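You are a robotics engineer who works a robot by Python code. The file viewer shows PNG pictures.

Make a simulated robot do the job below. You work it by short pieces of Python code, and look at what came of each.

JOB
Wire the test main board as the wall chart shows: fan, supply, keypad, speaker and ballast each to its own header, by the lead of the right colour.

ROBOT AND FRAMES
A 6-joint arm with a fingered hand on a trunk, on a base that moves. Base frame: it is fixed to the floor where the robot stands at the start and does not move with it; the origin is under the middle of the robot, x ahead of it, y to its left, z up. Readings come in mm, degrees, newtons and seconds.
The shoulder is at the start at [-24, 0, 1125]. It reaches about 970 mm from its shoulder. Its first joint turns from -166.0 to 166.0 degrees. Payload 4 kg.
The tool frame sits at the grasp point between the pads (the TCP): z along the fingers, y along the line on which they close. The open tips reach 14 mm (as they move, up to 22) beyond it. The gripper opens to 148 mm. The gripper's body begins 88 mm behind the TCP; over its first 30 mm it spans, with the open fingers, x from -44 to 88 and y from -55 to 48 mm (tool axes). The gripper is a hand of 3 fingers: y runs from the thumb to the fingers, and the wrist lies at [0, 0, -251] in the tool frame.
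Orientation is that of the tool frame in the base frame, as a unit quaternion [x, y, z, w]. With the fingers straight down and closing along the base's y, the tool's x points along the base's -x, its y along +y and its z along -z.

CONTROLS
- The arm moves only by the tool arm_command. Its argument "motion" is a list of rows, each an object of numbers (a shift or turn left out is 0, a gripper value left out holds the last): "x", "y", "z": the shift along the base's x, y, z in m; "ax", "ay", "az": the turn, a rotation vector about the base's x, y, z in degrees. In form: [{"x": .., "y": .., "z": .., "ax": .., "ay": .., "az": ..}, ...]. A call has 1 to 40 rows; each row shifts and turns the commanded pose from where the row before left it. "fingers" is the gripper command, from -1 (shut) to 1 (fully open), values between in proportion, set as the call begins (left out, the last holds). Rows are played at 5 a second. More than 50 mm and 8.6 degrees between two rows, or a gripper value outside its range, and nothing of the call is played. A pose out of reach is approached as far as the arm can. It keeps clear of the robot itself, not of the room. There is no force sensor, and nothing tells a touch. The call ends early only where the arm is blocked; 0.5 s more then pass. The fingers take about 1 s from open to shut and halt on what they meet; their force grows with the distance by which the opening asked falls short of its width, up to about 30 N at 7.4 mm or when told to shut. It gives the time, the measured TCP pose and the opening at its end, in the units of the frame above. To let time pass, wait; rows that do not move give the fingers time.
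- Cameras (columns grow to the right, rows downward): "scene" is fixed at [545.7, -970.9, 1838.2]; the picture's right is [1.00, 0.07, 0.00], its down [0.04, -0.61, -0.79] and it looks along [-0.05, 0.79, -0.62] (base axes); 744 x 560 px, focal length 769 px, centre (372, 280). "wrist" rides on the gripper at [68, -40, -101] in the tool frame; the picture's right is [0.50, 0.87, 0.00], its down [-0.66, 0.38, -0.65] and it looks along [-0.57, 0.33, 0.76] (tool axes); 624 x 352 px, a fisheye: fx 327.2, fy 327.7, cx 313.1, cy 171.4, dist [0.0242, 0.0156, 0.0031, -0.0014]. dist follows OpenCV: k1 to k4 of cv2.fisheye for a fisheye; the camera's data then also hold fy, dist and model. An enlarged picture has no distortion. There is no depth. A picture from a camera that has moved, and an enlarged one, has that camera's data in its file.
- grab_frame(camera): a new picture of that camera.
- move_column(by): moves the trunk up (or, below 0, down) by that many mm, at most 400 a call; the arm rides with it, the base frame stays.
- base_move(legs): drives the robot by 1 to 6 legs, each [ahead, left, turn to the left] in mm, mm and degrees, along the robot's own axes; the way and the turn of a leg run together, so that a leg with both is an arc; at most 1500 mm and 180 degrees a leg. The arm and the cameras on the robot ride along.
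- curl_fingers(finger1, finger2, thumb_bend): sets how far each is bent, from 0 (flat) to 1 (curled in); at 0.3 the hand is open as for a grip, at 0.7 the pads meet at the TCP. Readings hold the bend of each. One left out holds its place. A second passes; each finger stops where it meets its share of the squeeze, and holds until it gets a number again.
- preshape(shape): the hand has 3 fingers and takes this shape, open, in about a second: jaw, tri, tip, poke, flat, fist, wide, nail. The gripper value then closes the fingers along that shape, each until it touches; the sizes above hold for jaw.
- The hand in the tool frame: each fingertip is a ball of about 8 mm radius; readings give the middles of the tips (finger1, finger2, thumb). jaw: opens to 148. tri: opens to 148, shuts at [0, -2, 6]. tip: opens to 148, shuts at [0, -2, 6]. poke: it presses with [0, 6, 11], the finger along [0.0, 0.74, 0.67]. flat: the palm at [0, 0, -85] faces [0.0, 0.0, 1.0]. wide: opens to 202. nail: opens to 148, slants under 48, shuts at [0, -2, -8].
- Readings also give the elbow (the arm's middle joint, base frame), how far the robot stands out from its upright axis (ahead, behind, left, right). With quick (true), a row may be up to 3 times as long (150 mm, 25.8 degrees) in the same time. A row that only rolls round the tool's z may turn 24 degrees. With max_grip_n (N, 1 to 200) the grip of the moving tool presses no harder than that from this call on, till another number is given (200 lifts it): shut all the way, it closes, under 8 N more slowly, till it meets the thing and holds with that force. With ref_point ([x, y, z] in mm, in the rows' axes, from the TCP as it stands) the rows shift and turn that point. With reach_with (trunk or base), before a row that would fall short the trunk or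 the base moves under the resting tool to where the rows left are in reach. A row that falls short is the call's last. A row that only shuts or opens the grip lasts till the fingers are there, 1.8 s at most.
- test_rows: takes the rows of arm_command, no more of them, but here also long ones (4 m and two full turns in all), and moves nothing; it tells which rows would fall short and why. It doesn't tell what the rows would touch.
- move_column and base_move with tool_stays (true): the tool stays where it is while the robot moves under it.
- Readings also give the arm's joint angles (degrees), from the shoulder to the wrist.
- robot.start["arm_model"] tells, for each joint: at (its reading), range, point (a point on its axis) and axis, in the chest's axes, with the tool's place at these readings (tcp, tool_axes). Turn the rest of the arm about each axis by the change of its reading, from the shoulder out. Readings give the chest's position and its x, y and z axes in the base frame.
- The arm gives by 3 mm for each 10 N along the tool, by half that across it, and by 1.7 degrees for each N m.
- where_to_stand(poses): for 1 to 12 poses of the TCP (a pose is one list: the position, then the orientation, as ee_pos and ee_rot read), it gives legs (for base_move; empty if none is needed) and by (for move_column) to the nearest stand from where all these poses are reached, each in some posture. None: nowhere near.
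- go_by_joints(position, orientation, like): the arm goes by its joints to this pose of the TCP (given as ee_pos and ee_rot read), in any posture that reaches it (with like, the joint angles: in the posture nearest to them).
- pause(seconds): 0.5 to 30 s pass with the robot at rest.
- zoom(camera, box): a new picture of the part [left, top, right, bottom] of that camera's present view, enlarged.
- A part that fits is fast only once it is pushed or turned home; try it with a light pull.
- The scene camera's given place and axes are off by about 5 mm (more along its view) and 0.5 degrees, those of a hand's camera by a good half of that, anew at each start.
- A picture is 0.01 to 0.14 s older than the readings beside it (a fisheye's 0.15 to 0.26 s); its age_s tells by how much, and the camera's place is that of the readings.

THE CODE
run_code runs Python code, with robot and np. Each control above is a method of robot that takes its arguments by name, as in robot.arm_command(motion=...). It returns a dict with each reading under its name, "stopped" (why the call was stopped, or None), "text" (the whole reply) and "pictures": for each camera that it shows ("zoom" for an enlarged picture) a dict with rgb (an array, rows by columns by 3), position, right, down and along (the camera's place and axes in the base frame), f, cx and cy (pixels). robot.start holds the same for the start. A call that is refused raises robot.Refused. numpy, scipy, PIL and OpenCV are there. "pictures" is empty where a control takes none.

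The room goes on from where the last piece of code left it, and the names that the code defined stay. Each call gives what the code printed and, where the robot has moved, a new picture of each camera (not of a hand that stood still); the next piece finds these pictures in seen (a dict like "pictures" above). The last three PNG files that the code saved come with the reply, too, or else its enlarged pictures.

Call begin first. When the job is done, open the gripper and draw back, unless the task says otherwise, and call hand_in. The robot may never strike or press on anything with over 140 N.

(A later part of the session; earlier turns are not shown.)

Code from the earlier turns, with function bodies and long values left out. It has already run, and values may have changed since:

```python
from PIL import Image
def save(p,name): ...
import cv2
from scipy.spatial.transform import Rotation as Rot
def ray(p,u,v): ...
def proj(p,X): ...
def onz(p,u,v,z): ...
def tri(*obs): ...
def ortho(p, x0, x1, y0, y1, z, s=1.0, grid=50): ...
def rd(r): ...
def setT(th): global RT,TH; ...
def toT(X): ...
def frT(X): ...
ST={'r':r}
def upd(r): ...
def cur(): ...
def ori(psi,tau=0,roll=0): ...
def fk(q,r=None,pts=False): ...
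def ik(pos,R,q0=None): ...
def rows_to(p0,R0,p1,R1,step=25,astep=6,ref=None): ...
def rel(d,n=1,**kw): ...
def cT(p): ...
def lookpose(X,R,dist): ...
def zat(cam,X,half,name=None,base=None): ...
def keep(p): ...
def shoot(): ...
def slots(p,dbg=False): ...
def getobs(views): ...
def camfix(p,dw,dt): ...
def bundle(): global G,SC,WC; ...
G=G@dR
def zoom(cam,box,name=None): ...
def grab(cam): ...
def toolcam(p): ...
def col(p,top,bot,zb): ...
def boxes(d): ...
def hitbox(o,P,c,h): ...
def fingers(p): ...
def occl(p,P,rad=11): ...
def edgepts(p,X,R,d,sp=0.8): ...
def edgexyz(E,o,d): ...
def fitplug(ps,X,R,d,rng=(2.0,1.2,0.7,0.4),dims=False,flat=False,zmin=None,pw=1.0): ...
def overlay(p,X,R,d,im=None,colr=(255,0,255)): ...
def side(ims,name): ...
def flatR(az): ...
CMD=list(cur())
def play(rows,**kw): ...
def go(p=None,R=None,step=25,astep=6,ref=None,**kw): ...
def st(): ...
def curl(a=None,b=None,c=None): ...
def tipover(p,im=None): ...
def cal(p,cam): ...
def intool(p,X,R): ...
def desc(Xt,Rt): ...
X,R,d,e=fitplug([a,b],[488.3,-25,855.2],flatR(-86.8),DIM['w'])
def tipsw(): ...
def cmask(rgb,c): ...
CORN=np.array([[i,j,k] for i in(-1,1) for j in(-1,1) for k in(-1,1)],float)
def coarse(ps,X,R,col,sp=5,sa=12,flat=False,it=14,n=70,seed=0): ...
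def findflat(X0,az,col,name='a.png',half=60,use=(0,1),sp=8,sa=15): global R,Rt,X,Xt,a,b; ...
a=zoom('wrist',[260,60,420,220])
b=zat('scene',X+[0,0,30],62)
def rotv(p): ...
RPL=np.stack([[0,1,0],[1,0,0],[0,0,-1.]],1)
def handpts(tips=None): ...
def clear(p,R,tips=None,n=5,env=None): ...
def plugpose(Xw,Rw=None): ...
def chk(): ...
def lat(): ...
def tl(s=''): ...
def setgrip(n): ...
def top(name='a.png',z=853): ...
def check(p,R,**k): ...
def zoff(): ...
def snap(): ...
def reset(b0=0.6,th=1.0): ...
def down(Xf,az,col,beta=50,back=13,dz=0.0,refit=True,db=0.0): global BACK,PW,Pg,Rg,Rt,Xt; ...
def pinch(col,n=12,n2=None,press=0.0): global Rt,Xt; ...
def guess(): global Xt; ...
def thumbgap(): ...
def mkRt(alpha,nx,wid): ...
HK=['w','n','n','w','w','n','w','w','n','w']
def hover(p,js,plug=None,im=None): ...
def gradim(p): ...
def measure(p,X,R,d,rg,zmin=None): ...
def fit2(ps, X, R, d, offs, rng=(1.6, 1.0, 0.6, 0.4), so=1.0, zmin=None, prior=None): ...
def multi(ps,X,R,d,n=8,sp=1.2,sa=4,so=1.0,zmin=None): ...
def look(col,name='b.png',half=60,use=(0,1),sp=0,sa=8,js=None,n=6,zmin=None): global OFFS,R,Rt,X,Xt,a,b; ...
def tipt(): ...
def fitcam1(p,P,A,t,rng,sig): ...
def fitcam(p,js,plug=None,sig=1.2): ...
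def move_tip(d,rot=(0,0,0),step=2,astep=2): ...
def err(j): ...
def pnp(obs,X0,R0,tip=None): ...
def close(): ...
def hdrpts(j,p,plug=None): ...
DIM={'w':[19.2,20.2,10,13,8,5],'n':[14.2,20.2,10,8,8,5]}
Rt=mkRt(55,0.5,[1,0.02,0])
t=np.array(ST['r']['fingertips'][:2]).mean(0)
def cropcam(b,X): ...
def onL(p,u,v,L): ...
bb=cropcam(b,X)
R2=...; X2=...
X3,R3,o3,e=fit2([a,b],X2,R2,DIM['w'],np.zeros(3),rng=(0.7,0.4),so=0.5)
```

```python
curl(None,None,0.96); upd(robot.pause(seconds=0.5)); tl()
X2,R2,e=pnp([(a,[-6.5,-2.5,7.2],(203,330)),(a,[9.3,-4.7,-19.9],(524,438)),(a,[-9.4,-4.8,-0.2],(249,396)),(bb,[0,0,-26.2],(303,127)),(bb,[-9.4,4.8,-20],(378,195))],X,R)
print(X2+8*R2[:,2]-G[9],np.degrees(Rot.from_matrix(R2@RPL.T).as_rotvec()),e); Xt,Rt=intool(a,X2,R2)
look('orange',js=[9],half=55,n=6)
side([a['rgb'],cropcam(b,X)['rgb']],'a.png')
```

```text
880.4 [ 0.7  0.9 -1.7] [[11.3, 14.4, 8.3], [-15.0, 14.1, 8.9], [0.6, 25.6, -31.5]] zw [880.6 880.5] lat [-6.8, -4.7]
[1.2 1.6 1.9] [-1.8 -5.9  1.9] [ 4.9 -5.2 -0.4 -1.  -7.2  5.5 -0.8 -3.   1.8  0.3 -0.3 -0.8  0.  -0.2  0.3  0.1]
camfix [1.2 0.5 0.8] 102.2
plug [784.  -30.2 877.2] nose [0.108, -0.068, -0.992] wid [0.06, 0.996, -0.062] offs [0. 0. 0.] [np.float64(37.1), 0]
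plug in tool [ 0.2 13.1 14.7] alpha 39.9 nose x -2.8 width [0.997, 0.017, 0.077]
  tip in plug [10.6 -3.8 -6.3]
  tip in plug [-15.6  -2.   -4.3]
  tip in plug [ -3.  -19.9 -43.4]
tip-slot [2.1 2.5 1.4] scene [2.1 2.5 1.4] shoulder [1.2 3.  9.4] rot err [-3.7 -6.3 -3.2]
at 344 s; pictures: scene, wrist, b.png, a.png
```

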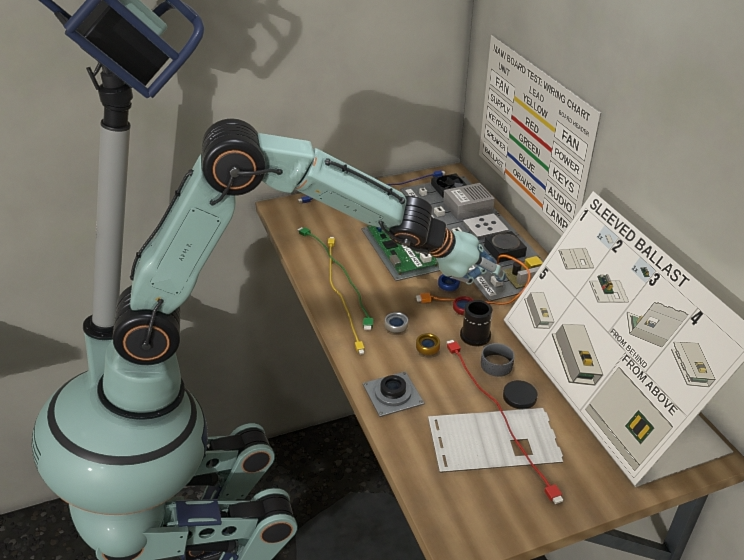

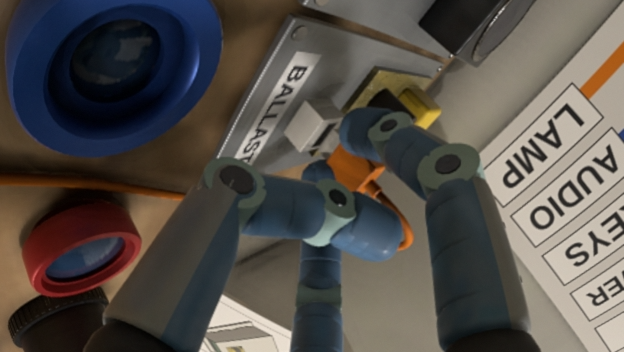

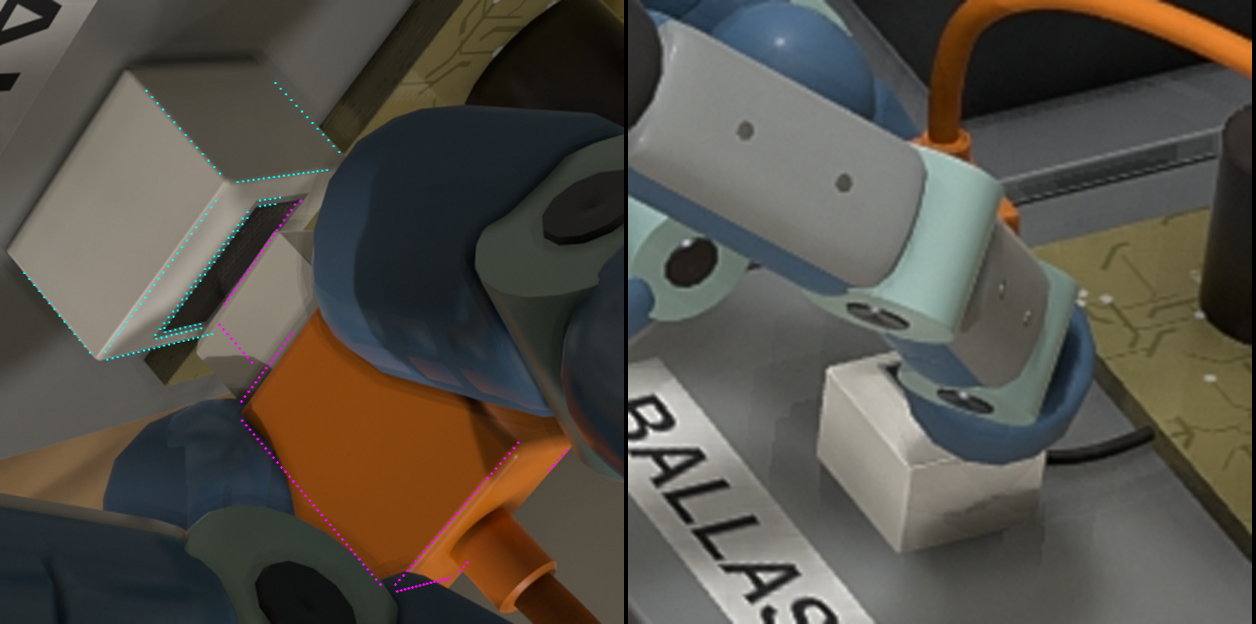

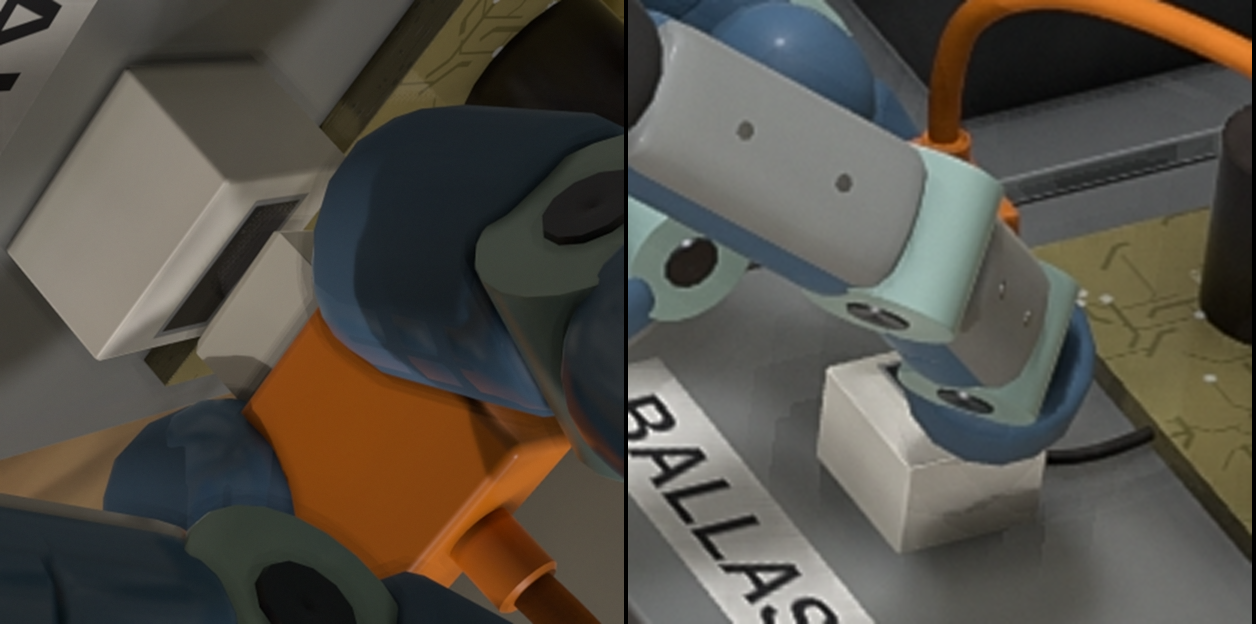

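```python
bb=cropcam(b,X)
obs=[(a,[-6.5,-2.5,7.2],(197,352)),(a,[6.5,-2.5,7.2],(281,233)),(a,[9.3,-4.7,-19.9],(517,453)),(a,[9.4,4.8,-20],(571,442)),(a,[-9.4,-4.8,-0.2],(243,411)),(bb,[0,0,-26.2],(317,141)),(bb,[-9.4,4.8,-20],(391,210))]
X2,R2,e=pnp(obs,X,R)
print(X2+8*R2[:,2]-G[9],np.degrees(Rot.from_matrix(R2@RPL.T).as_rotvec()),e); desc(*intool(a,X2,R2))
X4,R4,e=pnp(obs[:5],X,R)
print(X4+8*R4[:,2]-G[9],np.degrees(Rot.from_matrix(R4@RPL.T).as_rotvec()),e); desc(*intool(a,X4,R4))
def wire(p,X,R,d):
    im=np.ascontiguousarray(p['rgb'].copy())
    for c,h,_ in boxes(d):
        uv=proj(p,(c+CORN*h)@R.T+X)
        for i in range(8):
            for k in(1,2,4):
                if not i&k: cv2.line(im,tuple(np.round(uv[i]).astype(int).tolist()),tuple(np.round(uv[i|k]).astype(int).tolist()),(255,0,255),1,cv2.LINE_AA)
    return im
side([wire(a,X2,R2,DIM['w']),wire(bb,X2,R2,DIM['w'])],'a.png')
```

```text
[1.5 0.7 2. ] [-2.7 -6.6  1.4] [ 3.7 -4.   2.1 -3.5 -2.4  0.2  4.3 -1.8 -8.5  9.1 -1.2 -1.4  2.3  0.9  0.  -0.   0.3 -0.1 -0.4  0.1]
plug in tool [-1.8 13.  13.9] alpha 39.5 nose x -1.5 width [0.999, -0.03, 0.01]
  tip in plug [13.  -2.3 -5.5]
  tip in plug [-13.3  -2.6  -4.2]
  tip in plug [  1.6 -19.1 -43.1]
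[ 7.5 -3.  -0.5] [-0.5 -0.   0.9] [ 4.1 -4.9  2.8 -0.2 -0.5  1.4  0.3 -4.1 -6.7  7.9  0.2  0.4  0.3  1.2 -1.2 -0.4]
plug in tool [-5.7 16.  20.5] alpha 46.0 nose x 0.7 width [1.0, 0.003, -0.013]
  tip in plug [17.2 -9.8 -7.2]
  tip in plug [-9.1 -9.7 -6.8]
  tip in plug [  7.1 -30.7 -43. ]
at 344 s; pictures: a.png
```

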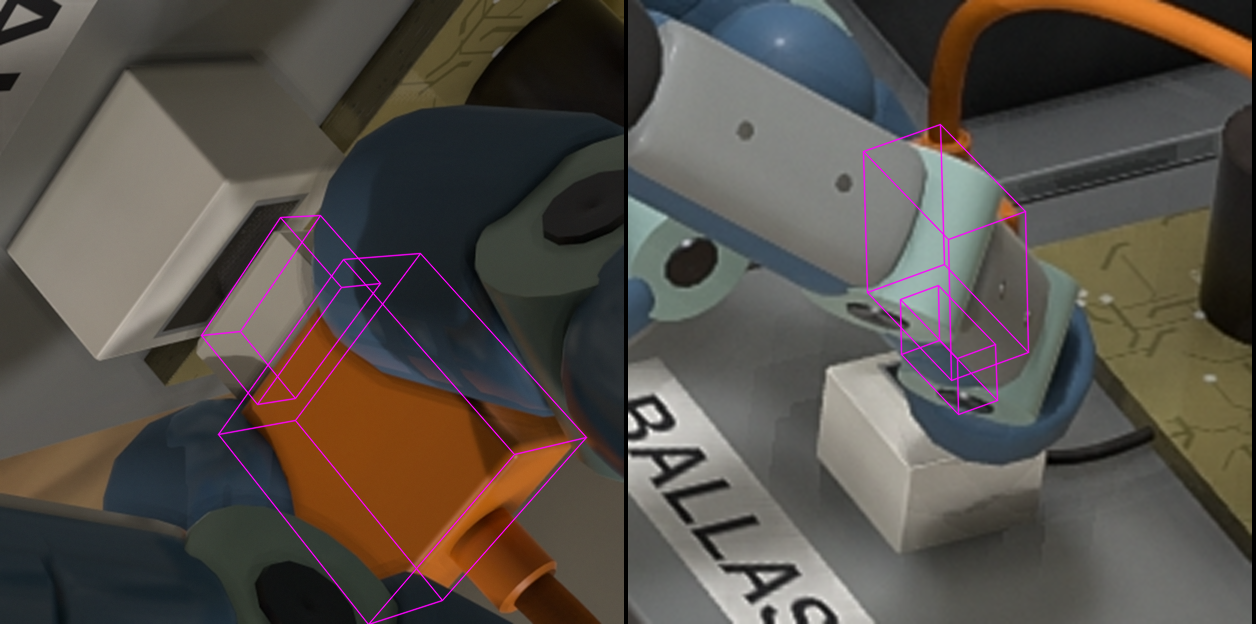

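```python
X2,R2,e=pnp(obs[:4]+obs[5:],X,R)
print(X2+8*R2[:,2]-G[9],np.degrees(Rot.from_matrix(R2@RPL.T).as_rotvec()),e); desc(*intool(a,X2,R2))
X3,R3,o3,e=fit2([a,b],X2,R2,DIM['w'],np.zeros(3),rng=(0.6,0.4),so=0.5,prior=(X2,R2,0.5,2)); print(X3+8*R3[:,2]-G[9],np.degrees(Rot.from_matrix(R3@RPL.T).as_rotvec()),e); desc(*intool(a,X3,R3))
side([wire(a,X3,R3,DIM['w']),wire(bb,X3,R3,DIM['w'])],'a.png')
```

```text
[ 1.1 -0.5  2.1] [-4.1 -6.1 -2.5] [-0.2  0.6 -0.2  0.  -1.3 -0.2  2.8 -0.2 -0.9 -1.3  0.7  2.5 -0.   0.   0.  -0.2 -0.6  0.1]
plug in tool [-2.7 12.9 13.6] alpha 40.1 nose x -3.1 width [0.997, 0.004, 0.073]
  tip in plug [13.6 -2.9 -5.7]
  tip in plug [-12.6  -1.5  -3.7]
  tip in plug [  0.1 -19.3 -42.8]
[ 1.1 -0.4  1.9] [-4.4 -6.7 -2.8] [np.float64(34.2), 0]
plug in tool [-2.6 12.7 13.6] alpha 39.4 nose x -3.4 width [0.997, 0.005, 0.081]
  tip in plug [13.4 -2.8 -6. ]
  tip in plug [-12.7  -1.2  -3.8]
  tip in plug [ -0.4 -18.7 -43.2]
at 344 s; pictures: a.png
```

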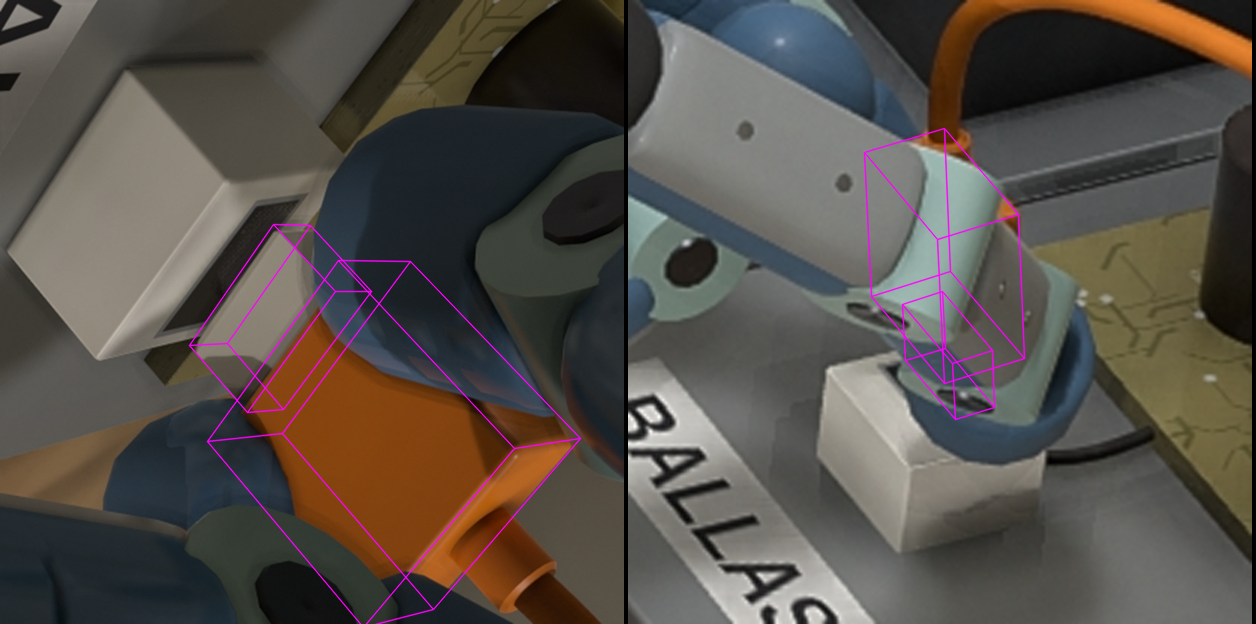

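```python
X,R=X3,R3; OFFS=np.zeros(3); Xt,Rt=intool(a,X,R)
e,ro=err(9); move_tip([-e[0],-e[1],-0.5],-ro)
look('orange',js=[9],half=55,n=3)
```

```text
camfix [0.4 0.4 0.2] 93.2
plug [781.5 -33.4 877.6] nose [0.006, 0.001, -1.0] wid [0.032, 0.999, 0.001] offs [0.  0.  0.1] [np.float64(34.2), np.float64(6.3)]
plug in tool [-2.2 12.4 13.2] alpha 39.2 nose x -3.5 width [0.994, 0.029, 0.101]
  tip in plug [13.  -2.7 -5.9]
  tip in plug [-13.1  -0.3  -3.6]
  tip in plug [ -1.4 -18.  -43.1]
tip-slot [-1.3 -0.1  1.7] scene [-1.3 -0.1  1.8] shoulder [-1.3 -0.1  9.7] rot err [ 0.1 -0.3 -1.8]
at 345 s; pictures: scene, wrist, b.png
```

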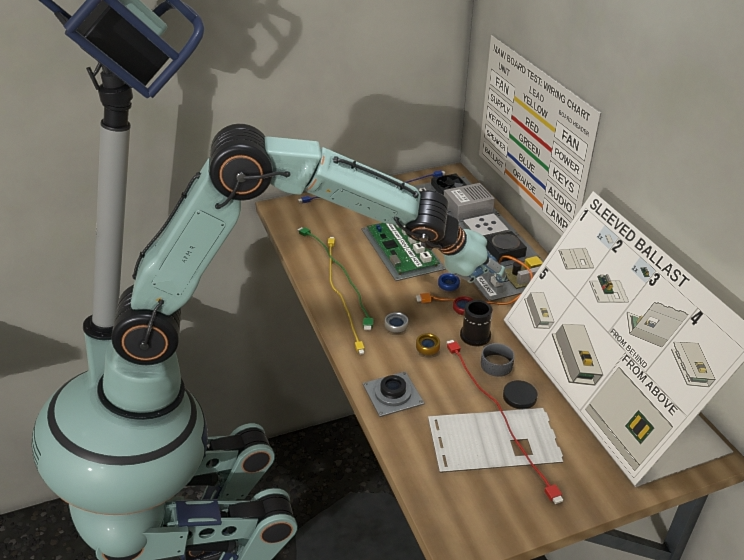

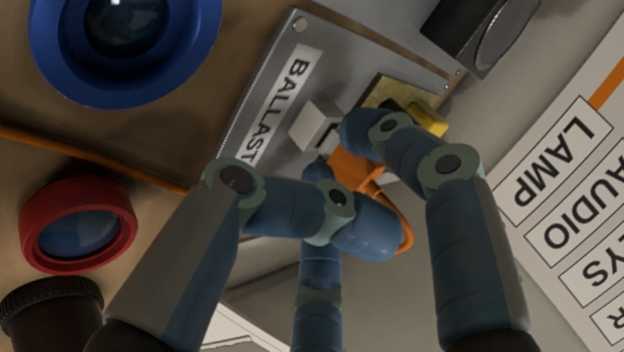

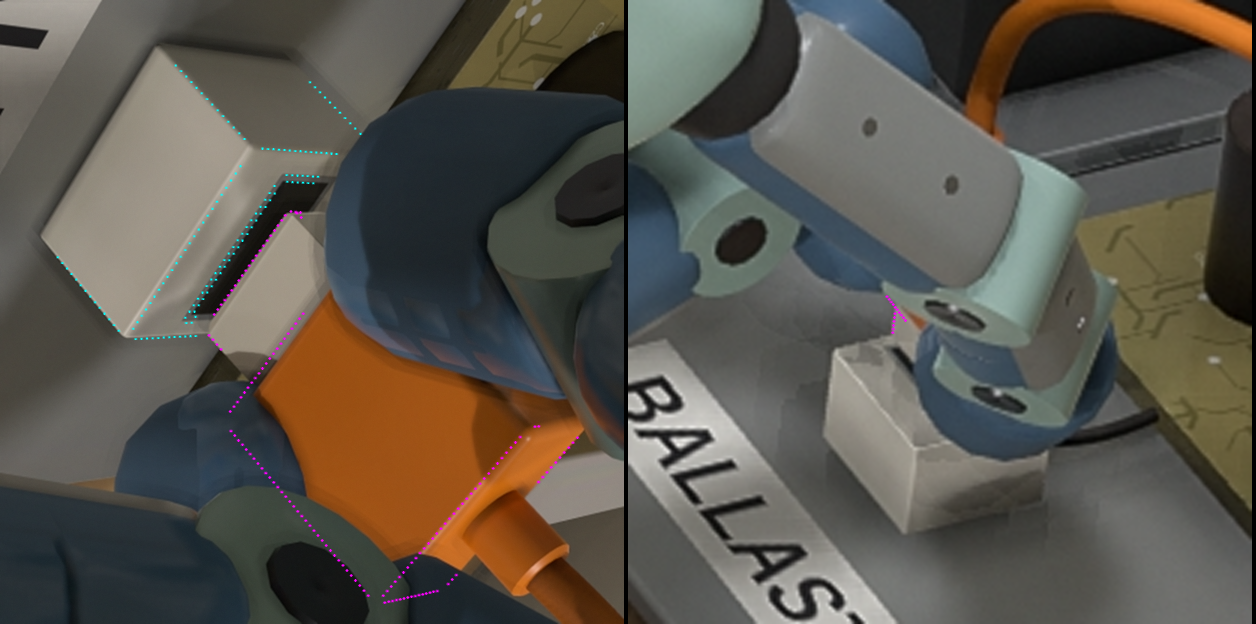

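```python
move_tip([1.0,0.1,-1.0],[0,0,1.5])
ims=[close()]
for k in range(3):
    rel([0,0,-1.1],2); upd(robot.pause(seconds=0.5)); tl(); ims.append(close())
side(ims,'a.png')
```

```text
879.0 [-0.4  1.1 -2.2] [[11.2, 15.0, 8.7], [-15.0, 14.1, 8.9], [0.6, 25.6, -31.5]] zw [879.1 876.8] lat [-7.4, -4.7]
 877.9 [-1.   1.5 -0.9] [[11.2, 15.0, 8.7], [-15.0, 14.1, 8.9], [0.6, 25.6, -31.5]] zw [879.3 877. ] lat [-7.4, -4.7]
 876.8 [-0.1  1.3 -0.4] [[11.2, 15.0, 8.7], [-15.0, 14.1, 8.9], [0.6, 25.6, -31.5]] zw [878.7 876.4] lat [-7.4, -4.7]
at 350 s; pictures: scene, wrist, a.png
```

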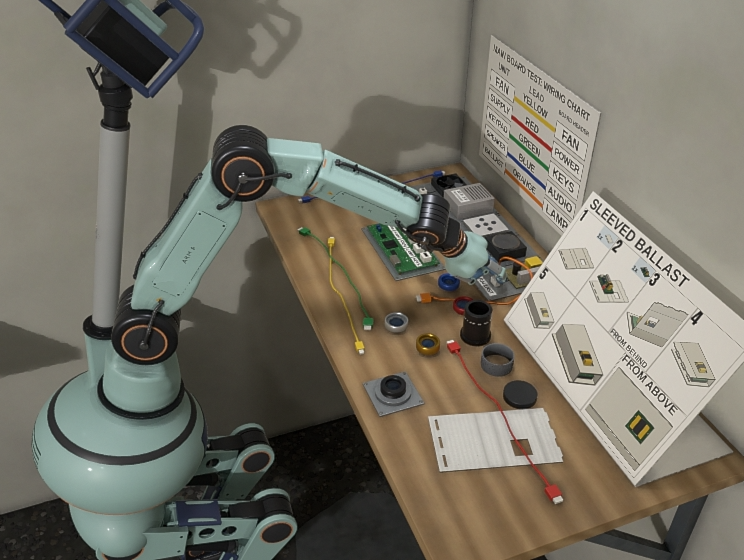

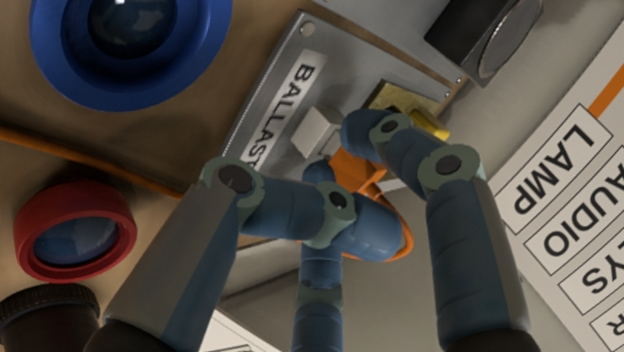

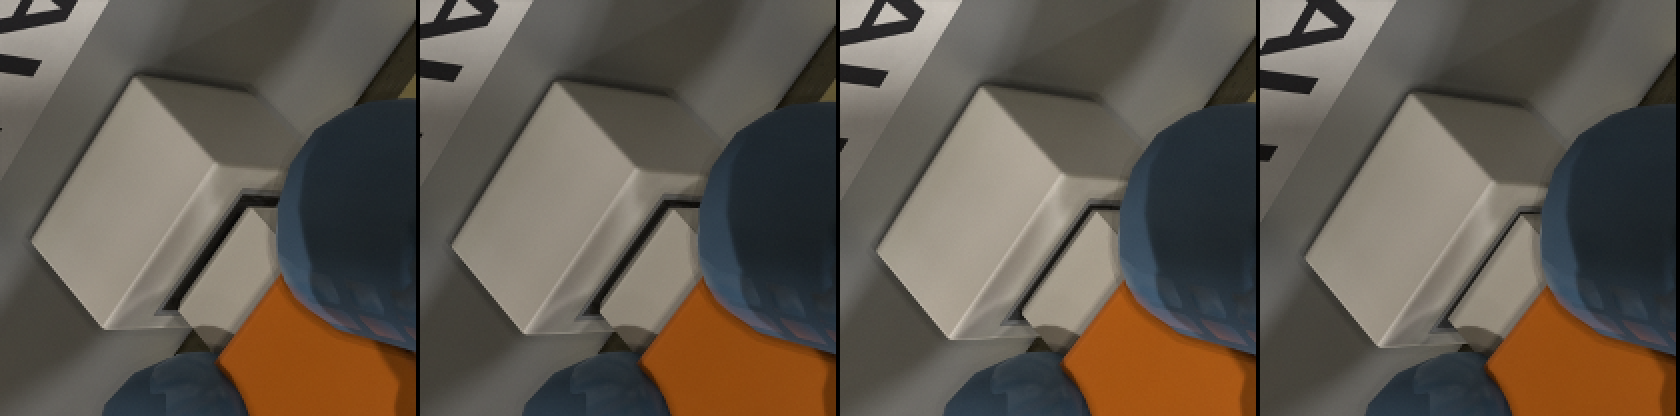

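```python
PN=np.array([-1.9,14.5,8.8])
def spin(deg): go(None,CMD[1]@Rot.from_euler('x',deg,degrees=True).as_matrix(),ref=PN,astep=1.5,step=2)
def both(): return np.hstack([zoom('wrist',[290,95,400,205])['rgb'][::2,::2],cropcam(zat('scene',G[9]+[0,0,15],62),G[9]+[0,0,15])['rgb'][::2,::2]])
ims=[both()]
for k in range(2):
    spin(4.5); upd(robot.pause(seconds=0.5)); tl(); ims.append(both())
Image.fromarray(np.vstack(ims)).save('a.png')
```

```text
877.2 [ 0.7  1.  -1.3] [[11.2, 15.0, 8.7], [-15.0, 14.1, 8.9], [0.6, 25.6, -31.5]] zw [877.6 875.5] lat [-7.4, -4.7]
 877.7 [-0.1  1.3 -1. ] [[11.2, 15.0, 8.7], [-15.0, 14.1, 8.9], [0.6, 25.6, -31.5]] zw [877.9 875.8] lat [-7.4, -4.7]
at 352 s; pictures: scene, wrist, a.png
```

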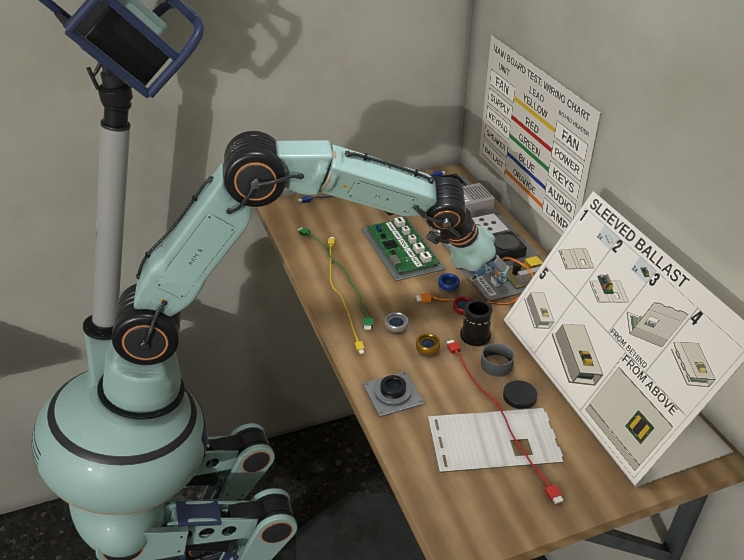

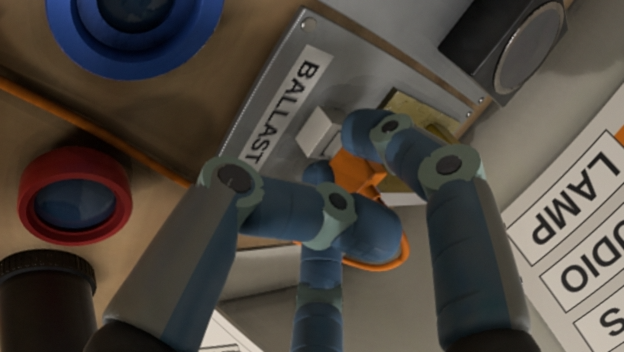

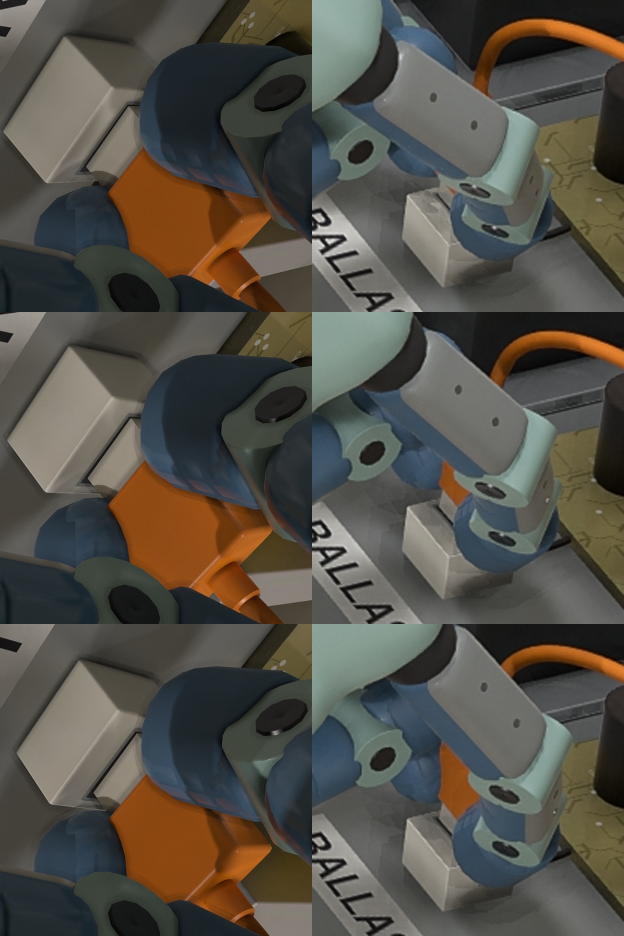

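```python
ims=[]
for k in range(2):
    spin(5); upd(robot.pause(seconds=0.5)); tl(); ims.append(both())
Image.fromarray(np.vstack(ims)).save('a.png')
w=grab('wrist'); Xt,Rt=intool(w,G[9]+[0,0,6.7],Rot.from_rotvec(np.radians([0,2,0])).as_matrix()@RPL)
look('orange',js=[9],half=55,n=5,zmin=868.6)
```

```text
878.2 [ 0.1  1.2 -1.8] [[11.2, 15.0, 8.7], [-15.0, 14.1, 8.9], [0.6, 25.6, -31.5]] zw [877.1 875.1] lat [-7.4, -4.7]
 878.7 [-0.1  1.6 -0.1] [[11.2, 15.0, 8.7], [-15.0, 14.1, 8.9], [0.6, 25.6, -31.5]] zw [878.8 876.8] lat [-7.4, -4.7]
camfix [ 0.6 -0.3 -0.7] 57.4
plug [784.3 -32.6 873.4] nose [-0.029, 0.082, -0.996] wid [-0.06, 0.995, 0.084] offs [0.  0.  0.1] [np.float64(28.2), np.float64(32.4)]
plug in tool [-1.6 16.3 13.3] alpha 22.0 nose x 1.5 width [0.999, 0.026, -0.018]
  tip in plug [12.8 -3.2 -3.5]
  tip in plug [-13.4  -3.5  -3.6]
  tip in plug [  3.2  -8.2 -45. ]
tip-slot [ 1.3  1.3 -2.4] scene [ 1.3  1.3 -2.4] shoulder [1.5 0.6 5.6] rot err [4.8 1.5 3.5]
at 356 s; pictures: scene, wrist, a.png, b.png
```

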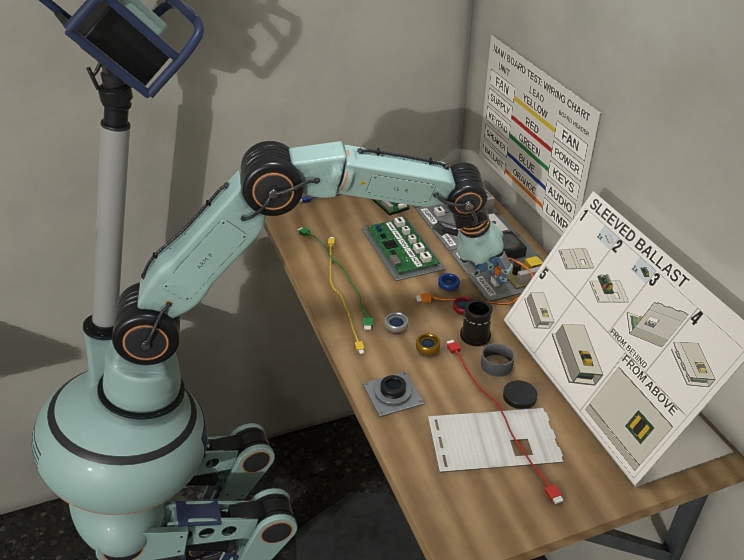

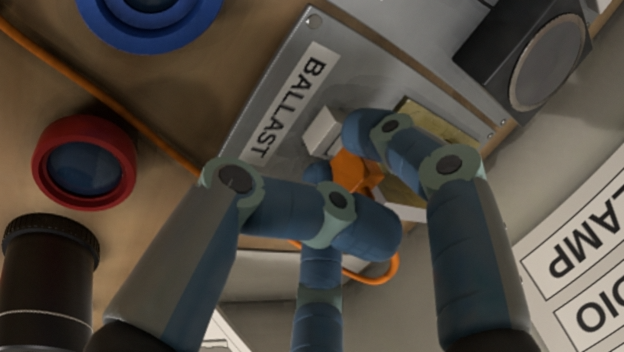

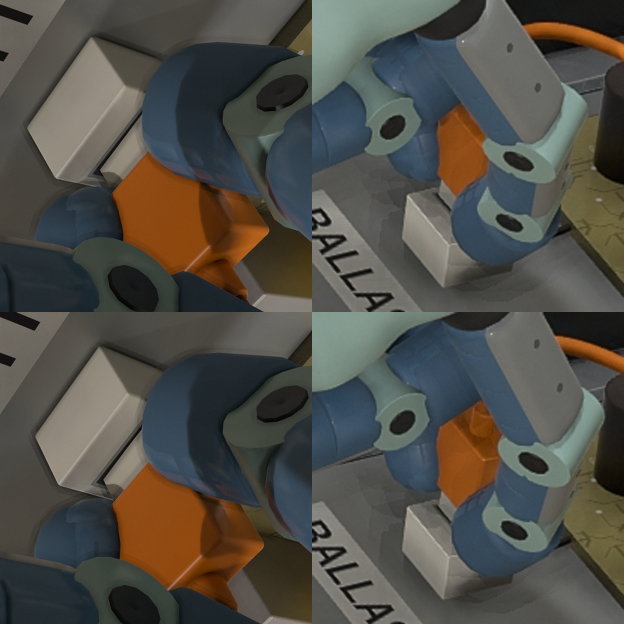

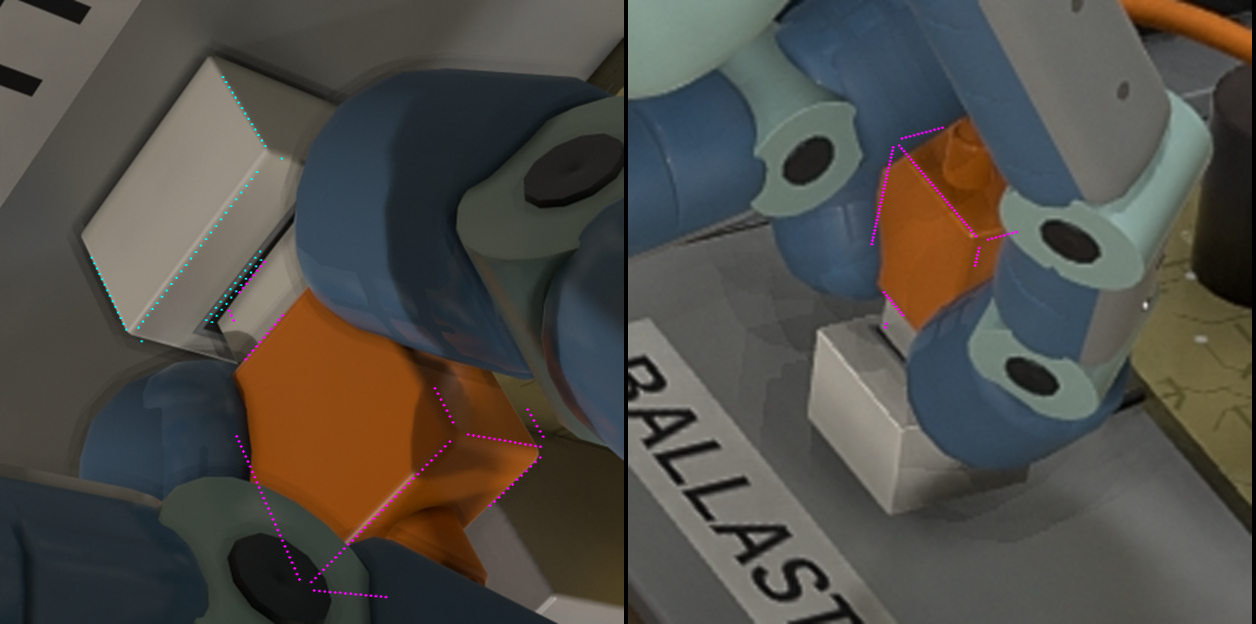

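```python
ims=[]
spin(4.5); spin(4.5); upd(robot.pause(seconds=0.5)); tl(); ims.append(both())
for c_ in (0.9,0.865):
    curl(None,None,c_); upd(robot.pause(seconds=0.5)); tl(str(c_)); print(tipsw()[2]-G[9]); ims.append(both())
Image.fromarray(np.vstack(ims)).save('a.png')
```

```text
879.6 [-1.1  1.  -1.4] [[11.2, 15.0, 8.7], [-15.0, 14.1, 8.9], [0.6, 25.6, -31.5]] zw [877.6 875.7] lat [-7.4, -4.7]
0.9 879.6 [-1.   1.  -1.2] [[10.9, 15.6, 9.0], [-15.0, 14.1, 8.9], [0.2, 22.4, -22.7]] zw [877.6 875.9] lat [-8.1, -4.7]
[-2.   0.6 41.5]
0.865 879.6 [-1.1  1.  -0.9] [[10.5, 14.6, 9.0], [-15.0, 14.1, 8.9], [0.2, 16.2, -14.8]] zw [877.7 876.2] lat [-7.4, -4.7]
[-6.6  0.7 32.8]
at 362 s; pictures: scene, wrist, a.png
```

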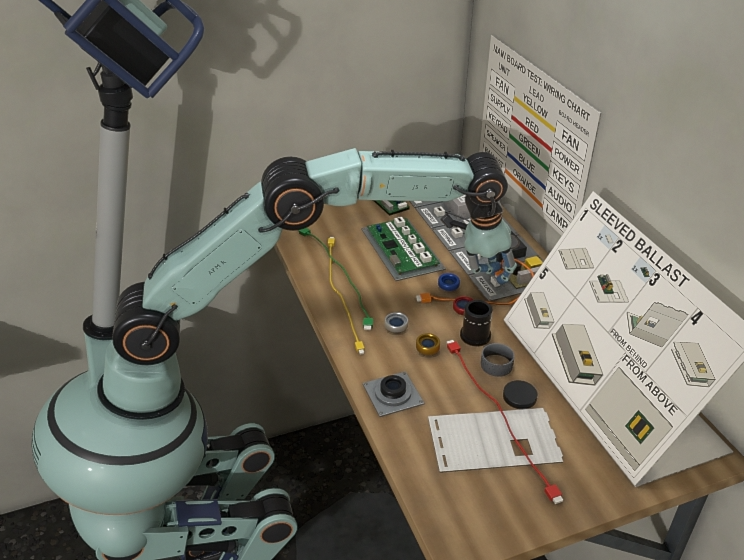

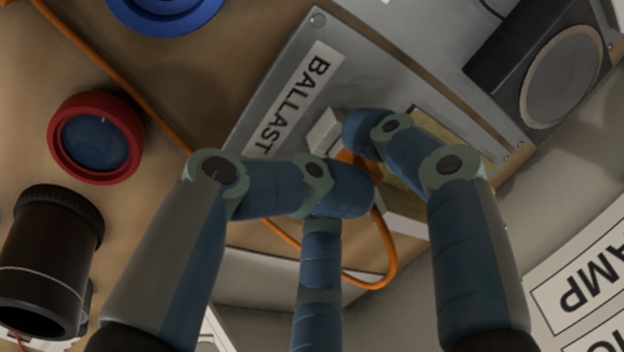

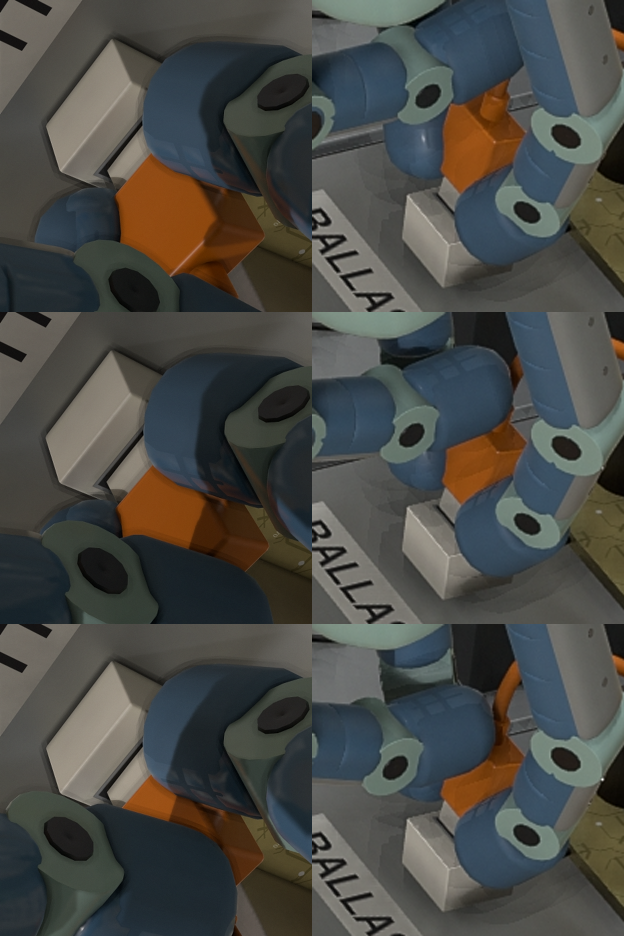

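```python
ims=[]
curl(0.635,0.635); tl(); ims.append(both())
curl(0.6,0.6); upd(robot.pause(seconds=0.5)); tl(); print(tipsw()[2]-G[9]); ims.append(both())
Image.fromarray(np.vstack(ims)).save('a.png')
```

```text
879.6 [-1.1  1.  -1.5] [[19.3, 9.1, 5.9], [-18.1, 9.9, 5.3], [0.0, 16.8, -17.2]] zw [879.4 878. ] lat [1.8, 0.5]
 879.6 [-1.1  1.  -1.5] [[23.1, 12.4, 6.4], [-22.9, 12.3, 6.2], [-0.1, 18.0, -19.7]] zw [879.8 877.4] lat [0.8, 0.8]
[-5.7  0.1 37.3]
at 365 s; pictures: scene, wrist, a.png
```

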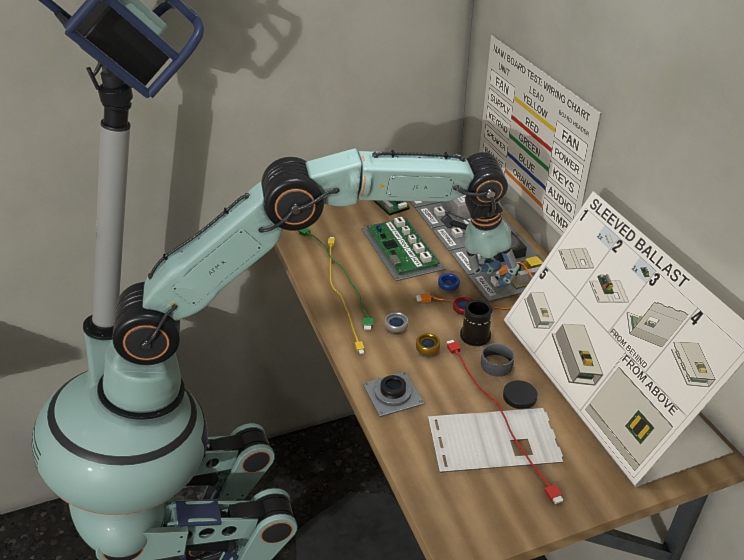

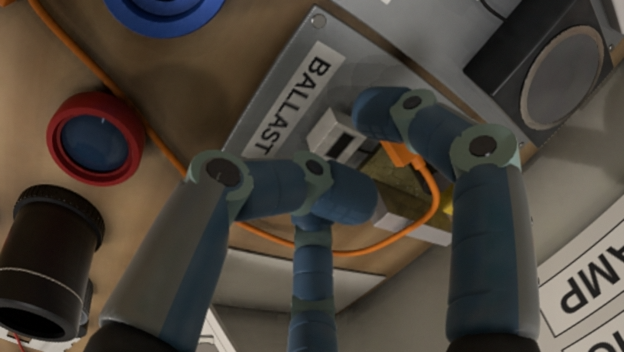

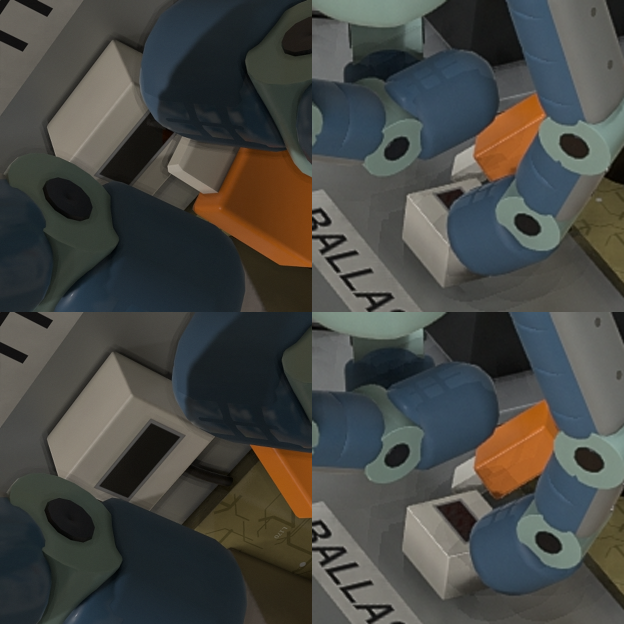

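```python
z1=zat('scene',G[9]+[0,0,15],62)
rel([-8,0,25],4); rel([-30,0,50],4)
z2=zat('scene',G[9]+[-30,0,15],80); side([z1['rgb'],z2['rgb']],'a.png')
```

```text
at 367 s; pictures: scene, wrist, a.png
```

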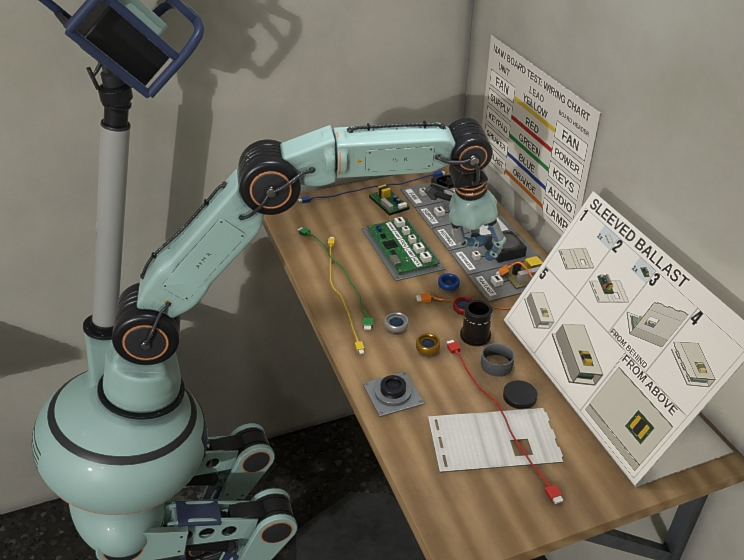

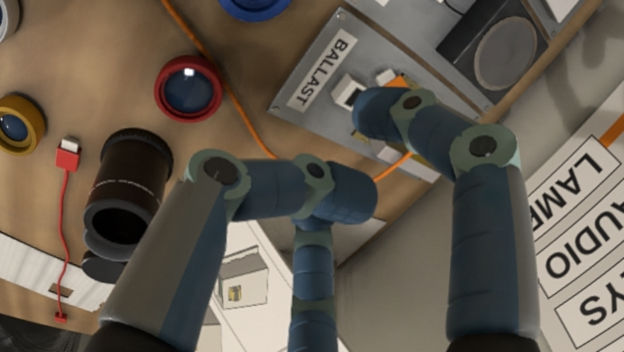

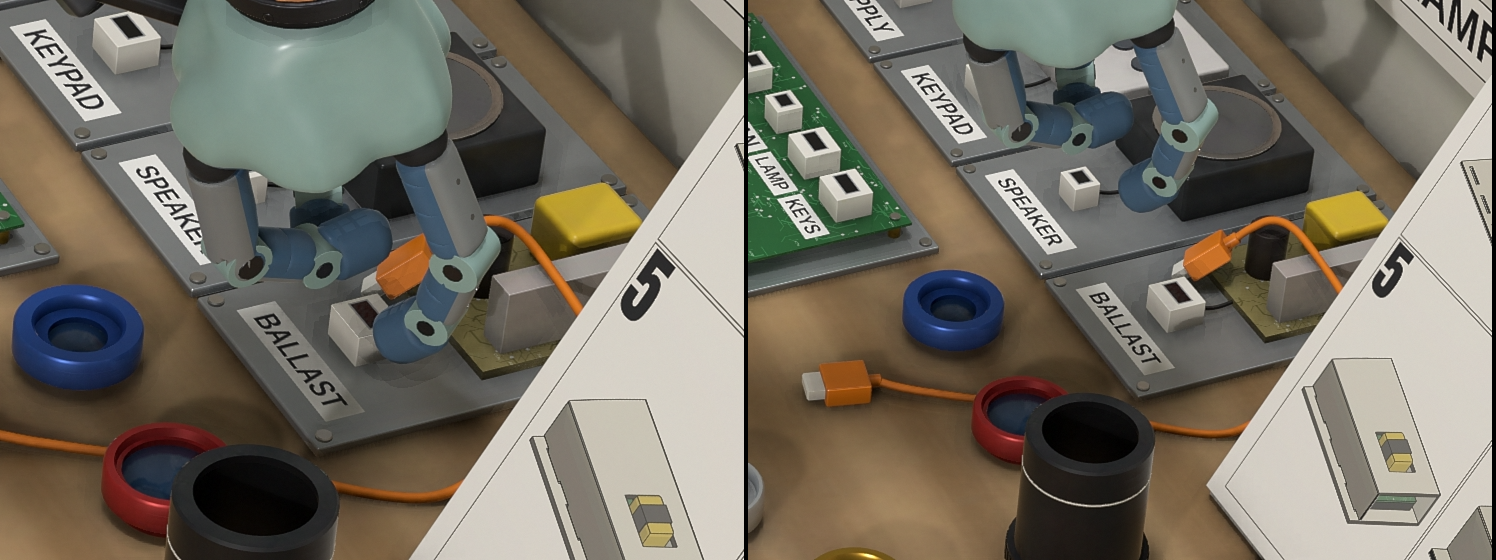

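```python
go([725,-10,965],ori(180,-10),step=15)
setgrip(30); upd(robot.preshape(shape='jaw')); play([{}]*2,fingers=0.2); st()
X0=np.array([800,-15,880.])
a=zat('wrist',X0,60); b=zat('scene',X0,62); bb=cropcam(b,X0); side([a['rgb'],bb['rgb']],'a.png')
```

```text
t 371.9 p [722.5  -7.8 964.9] -cmd [-2.5  2.2 -0.1] [-0.1 -0.3  0.2] q [6.4, 21.6, 0.0, 55.0, 2.5, 79.6, -6.9] tips [[45.4, 26.0, 6.1], [-45.2, 25.6, 5.8], [-0.3, -53.1, 5.5]] [0.46, 0.46, 0.46]
at 372 s; pictures: scene, wrist, a.png
```

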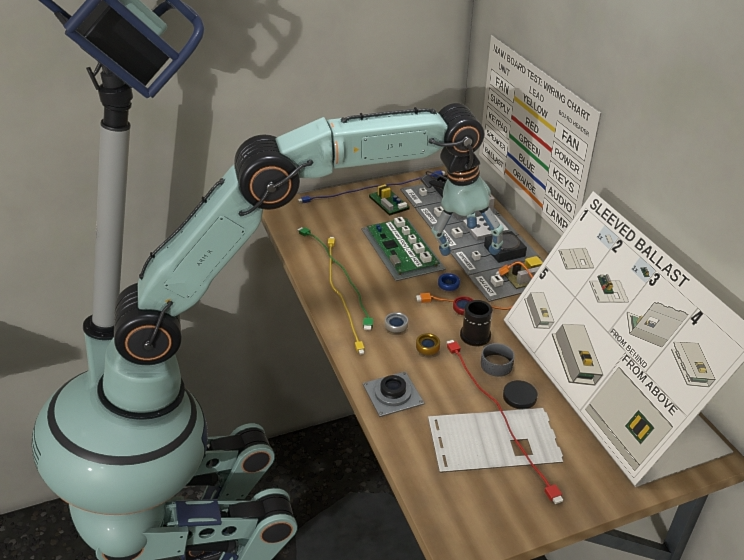

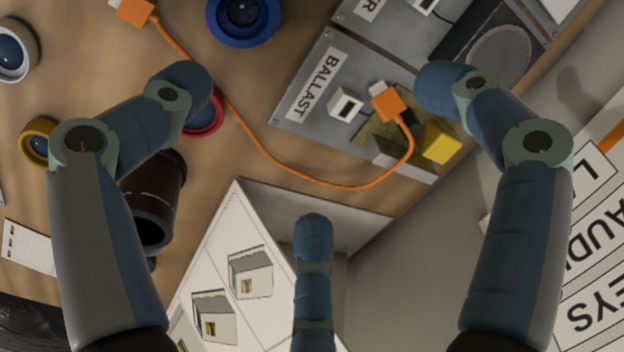

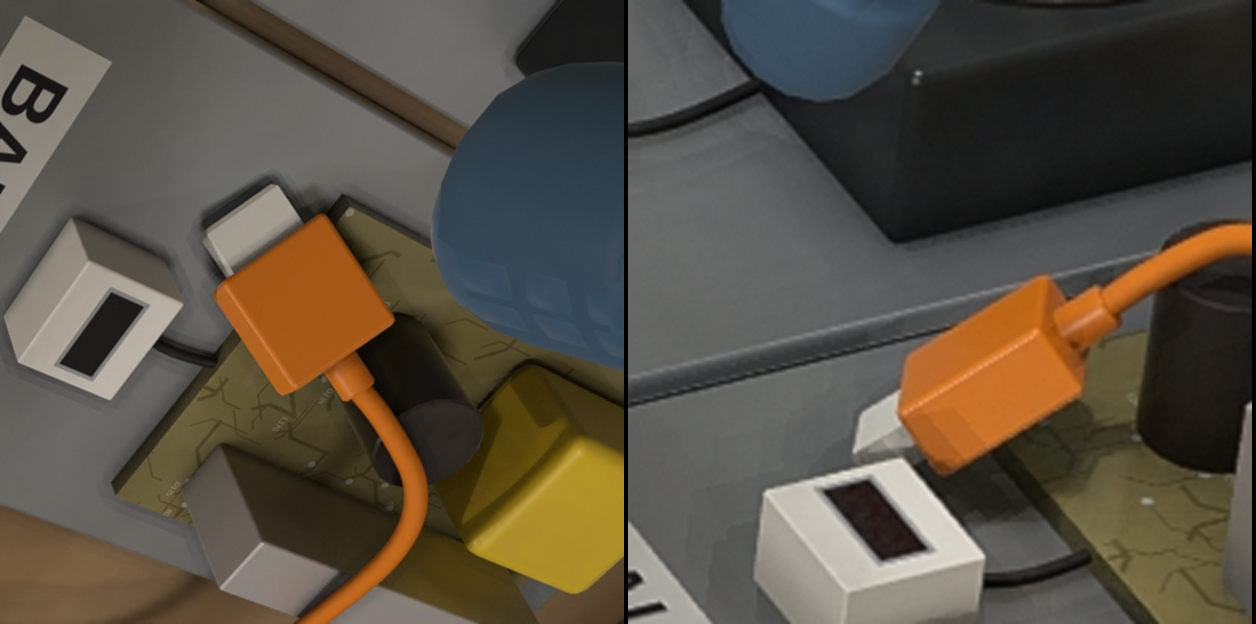

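```python
R0=flatR(160); R0=R0@Rot.from_euler('x',-40,degrees=True).as_matrix(); print(R0[:,2])
X0,_=tri((a,272,254),(bb,275,385)); print(X0)
obs=[(a,[-9.3,-4.7,-0.3],(218,293)),(a,[9.3,-4.7,-0.3],(326,216)),(a,[9.3,-4.7,-19.9],(393,317)),(a,[-9.3,-4.7,-19.9],(292,390)),(bb,[-9.3,-4.7,-0.3],(273,410)),(bb,[-9.3,-4.7,-19.9],(424,320)),(bb,[9.3,-4.7,-19.9],(418,278)),(bb,[-9.3,4.7,-0.3],(316,472)),(bb,[-9.3,4.7,-19.9],(456,390))]
X2,R2,e=pnp(obs,X0,R0); X2,R2,e=pnp(obs,X2,R2); print(e)
X,R,o3,e=fit2([a,b],X2,R2,DIM['w'],np.zeros(3),rng=(0.8,0.5,0.4)); print(X,R.round(3).tolist(),o3,e, 'tip',X+8*R[:,2],'rear',X-20*R[:,2])
side([wire(a,X,R,DIM['w']),wire(bb,X+o3,R,DIM['w'])],'a.png')
```

```text
[-0.7  0.3 -0.6]
[798.8 -10.3 866.5]
[ 3.8  0.1 -4.1  0.5  3.9  2.8  6.7  5.  -2.5  1.1 -5.7  4.  -0.9 -0.8 -2.   3.   1.2  1.4 -0.  -0.  -0.   0.  -0.  -0. ]
[800.8 -12.4 861.3] [[0.532, 0.423, -0.733], [0.802, -0.53, 0.276], [-0.272, -0.735, -0.621]] [0.2 0.6 1. ] [np.float64(113.3), np.float64(122.0)] tip [794.9 -10.2 856.3] rear [815.4 -17.9 873.7]
at 372 s; pictures: a.png
```

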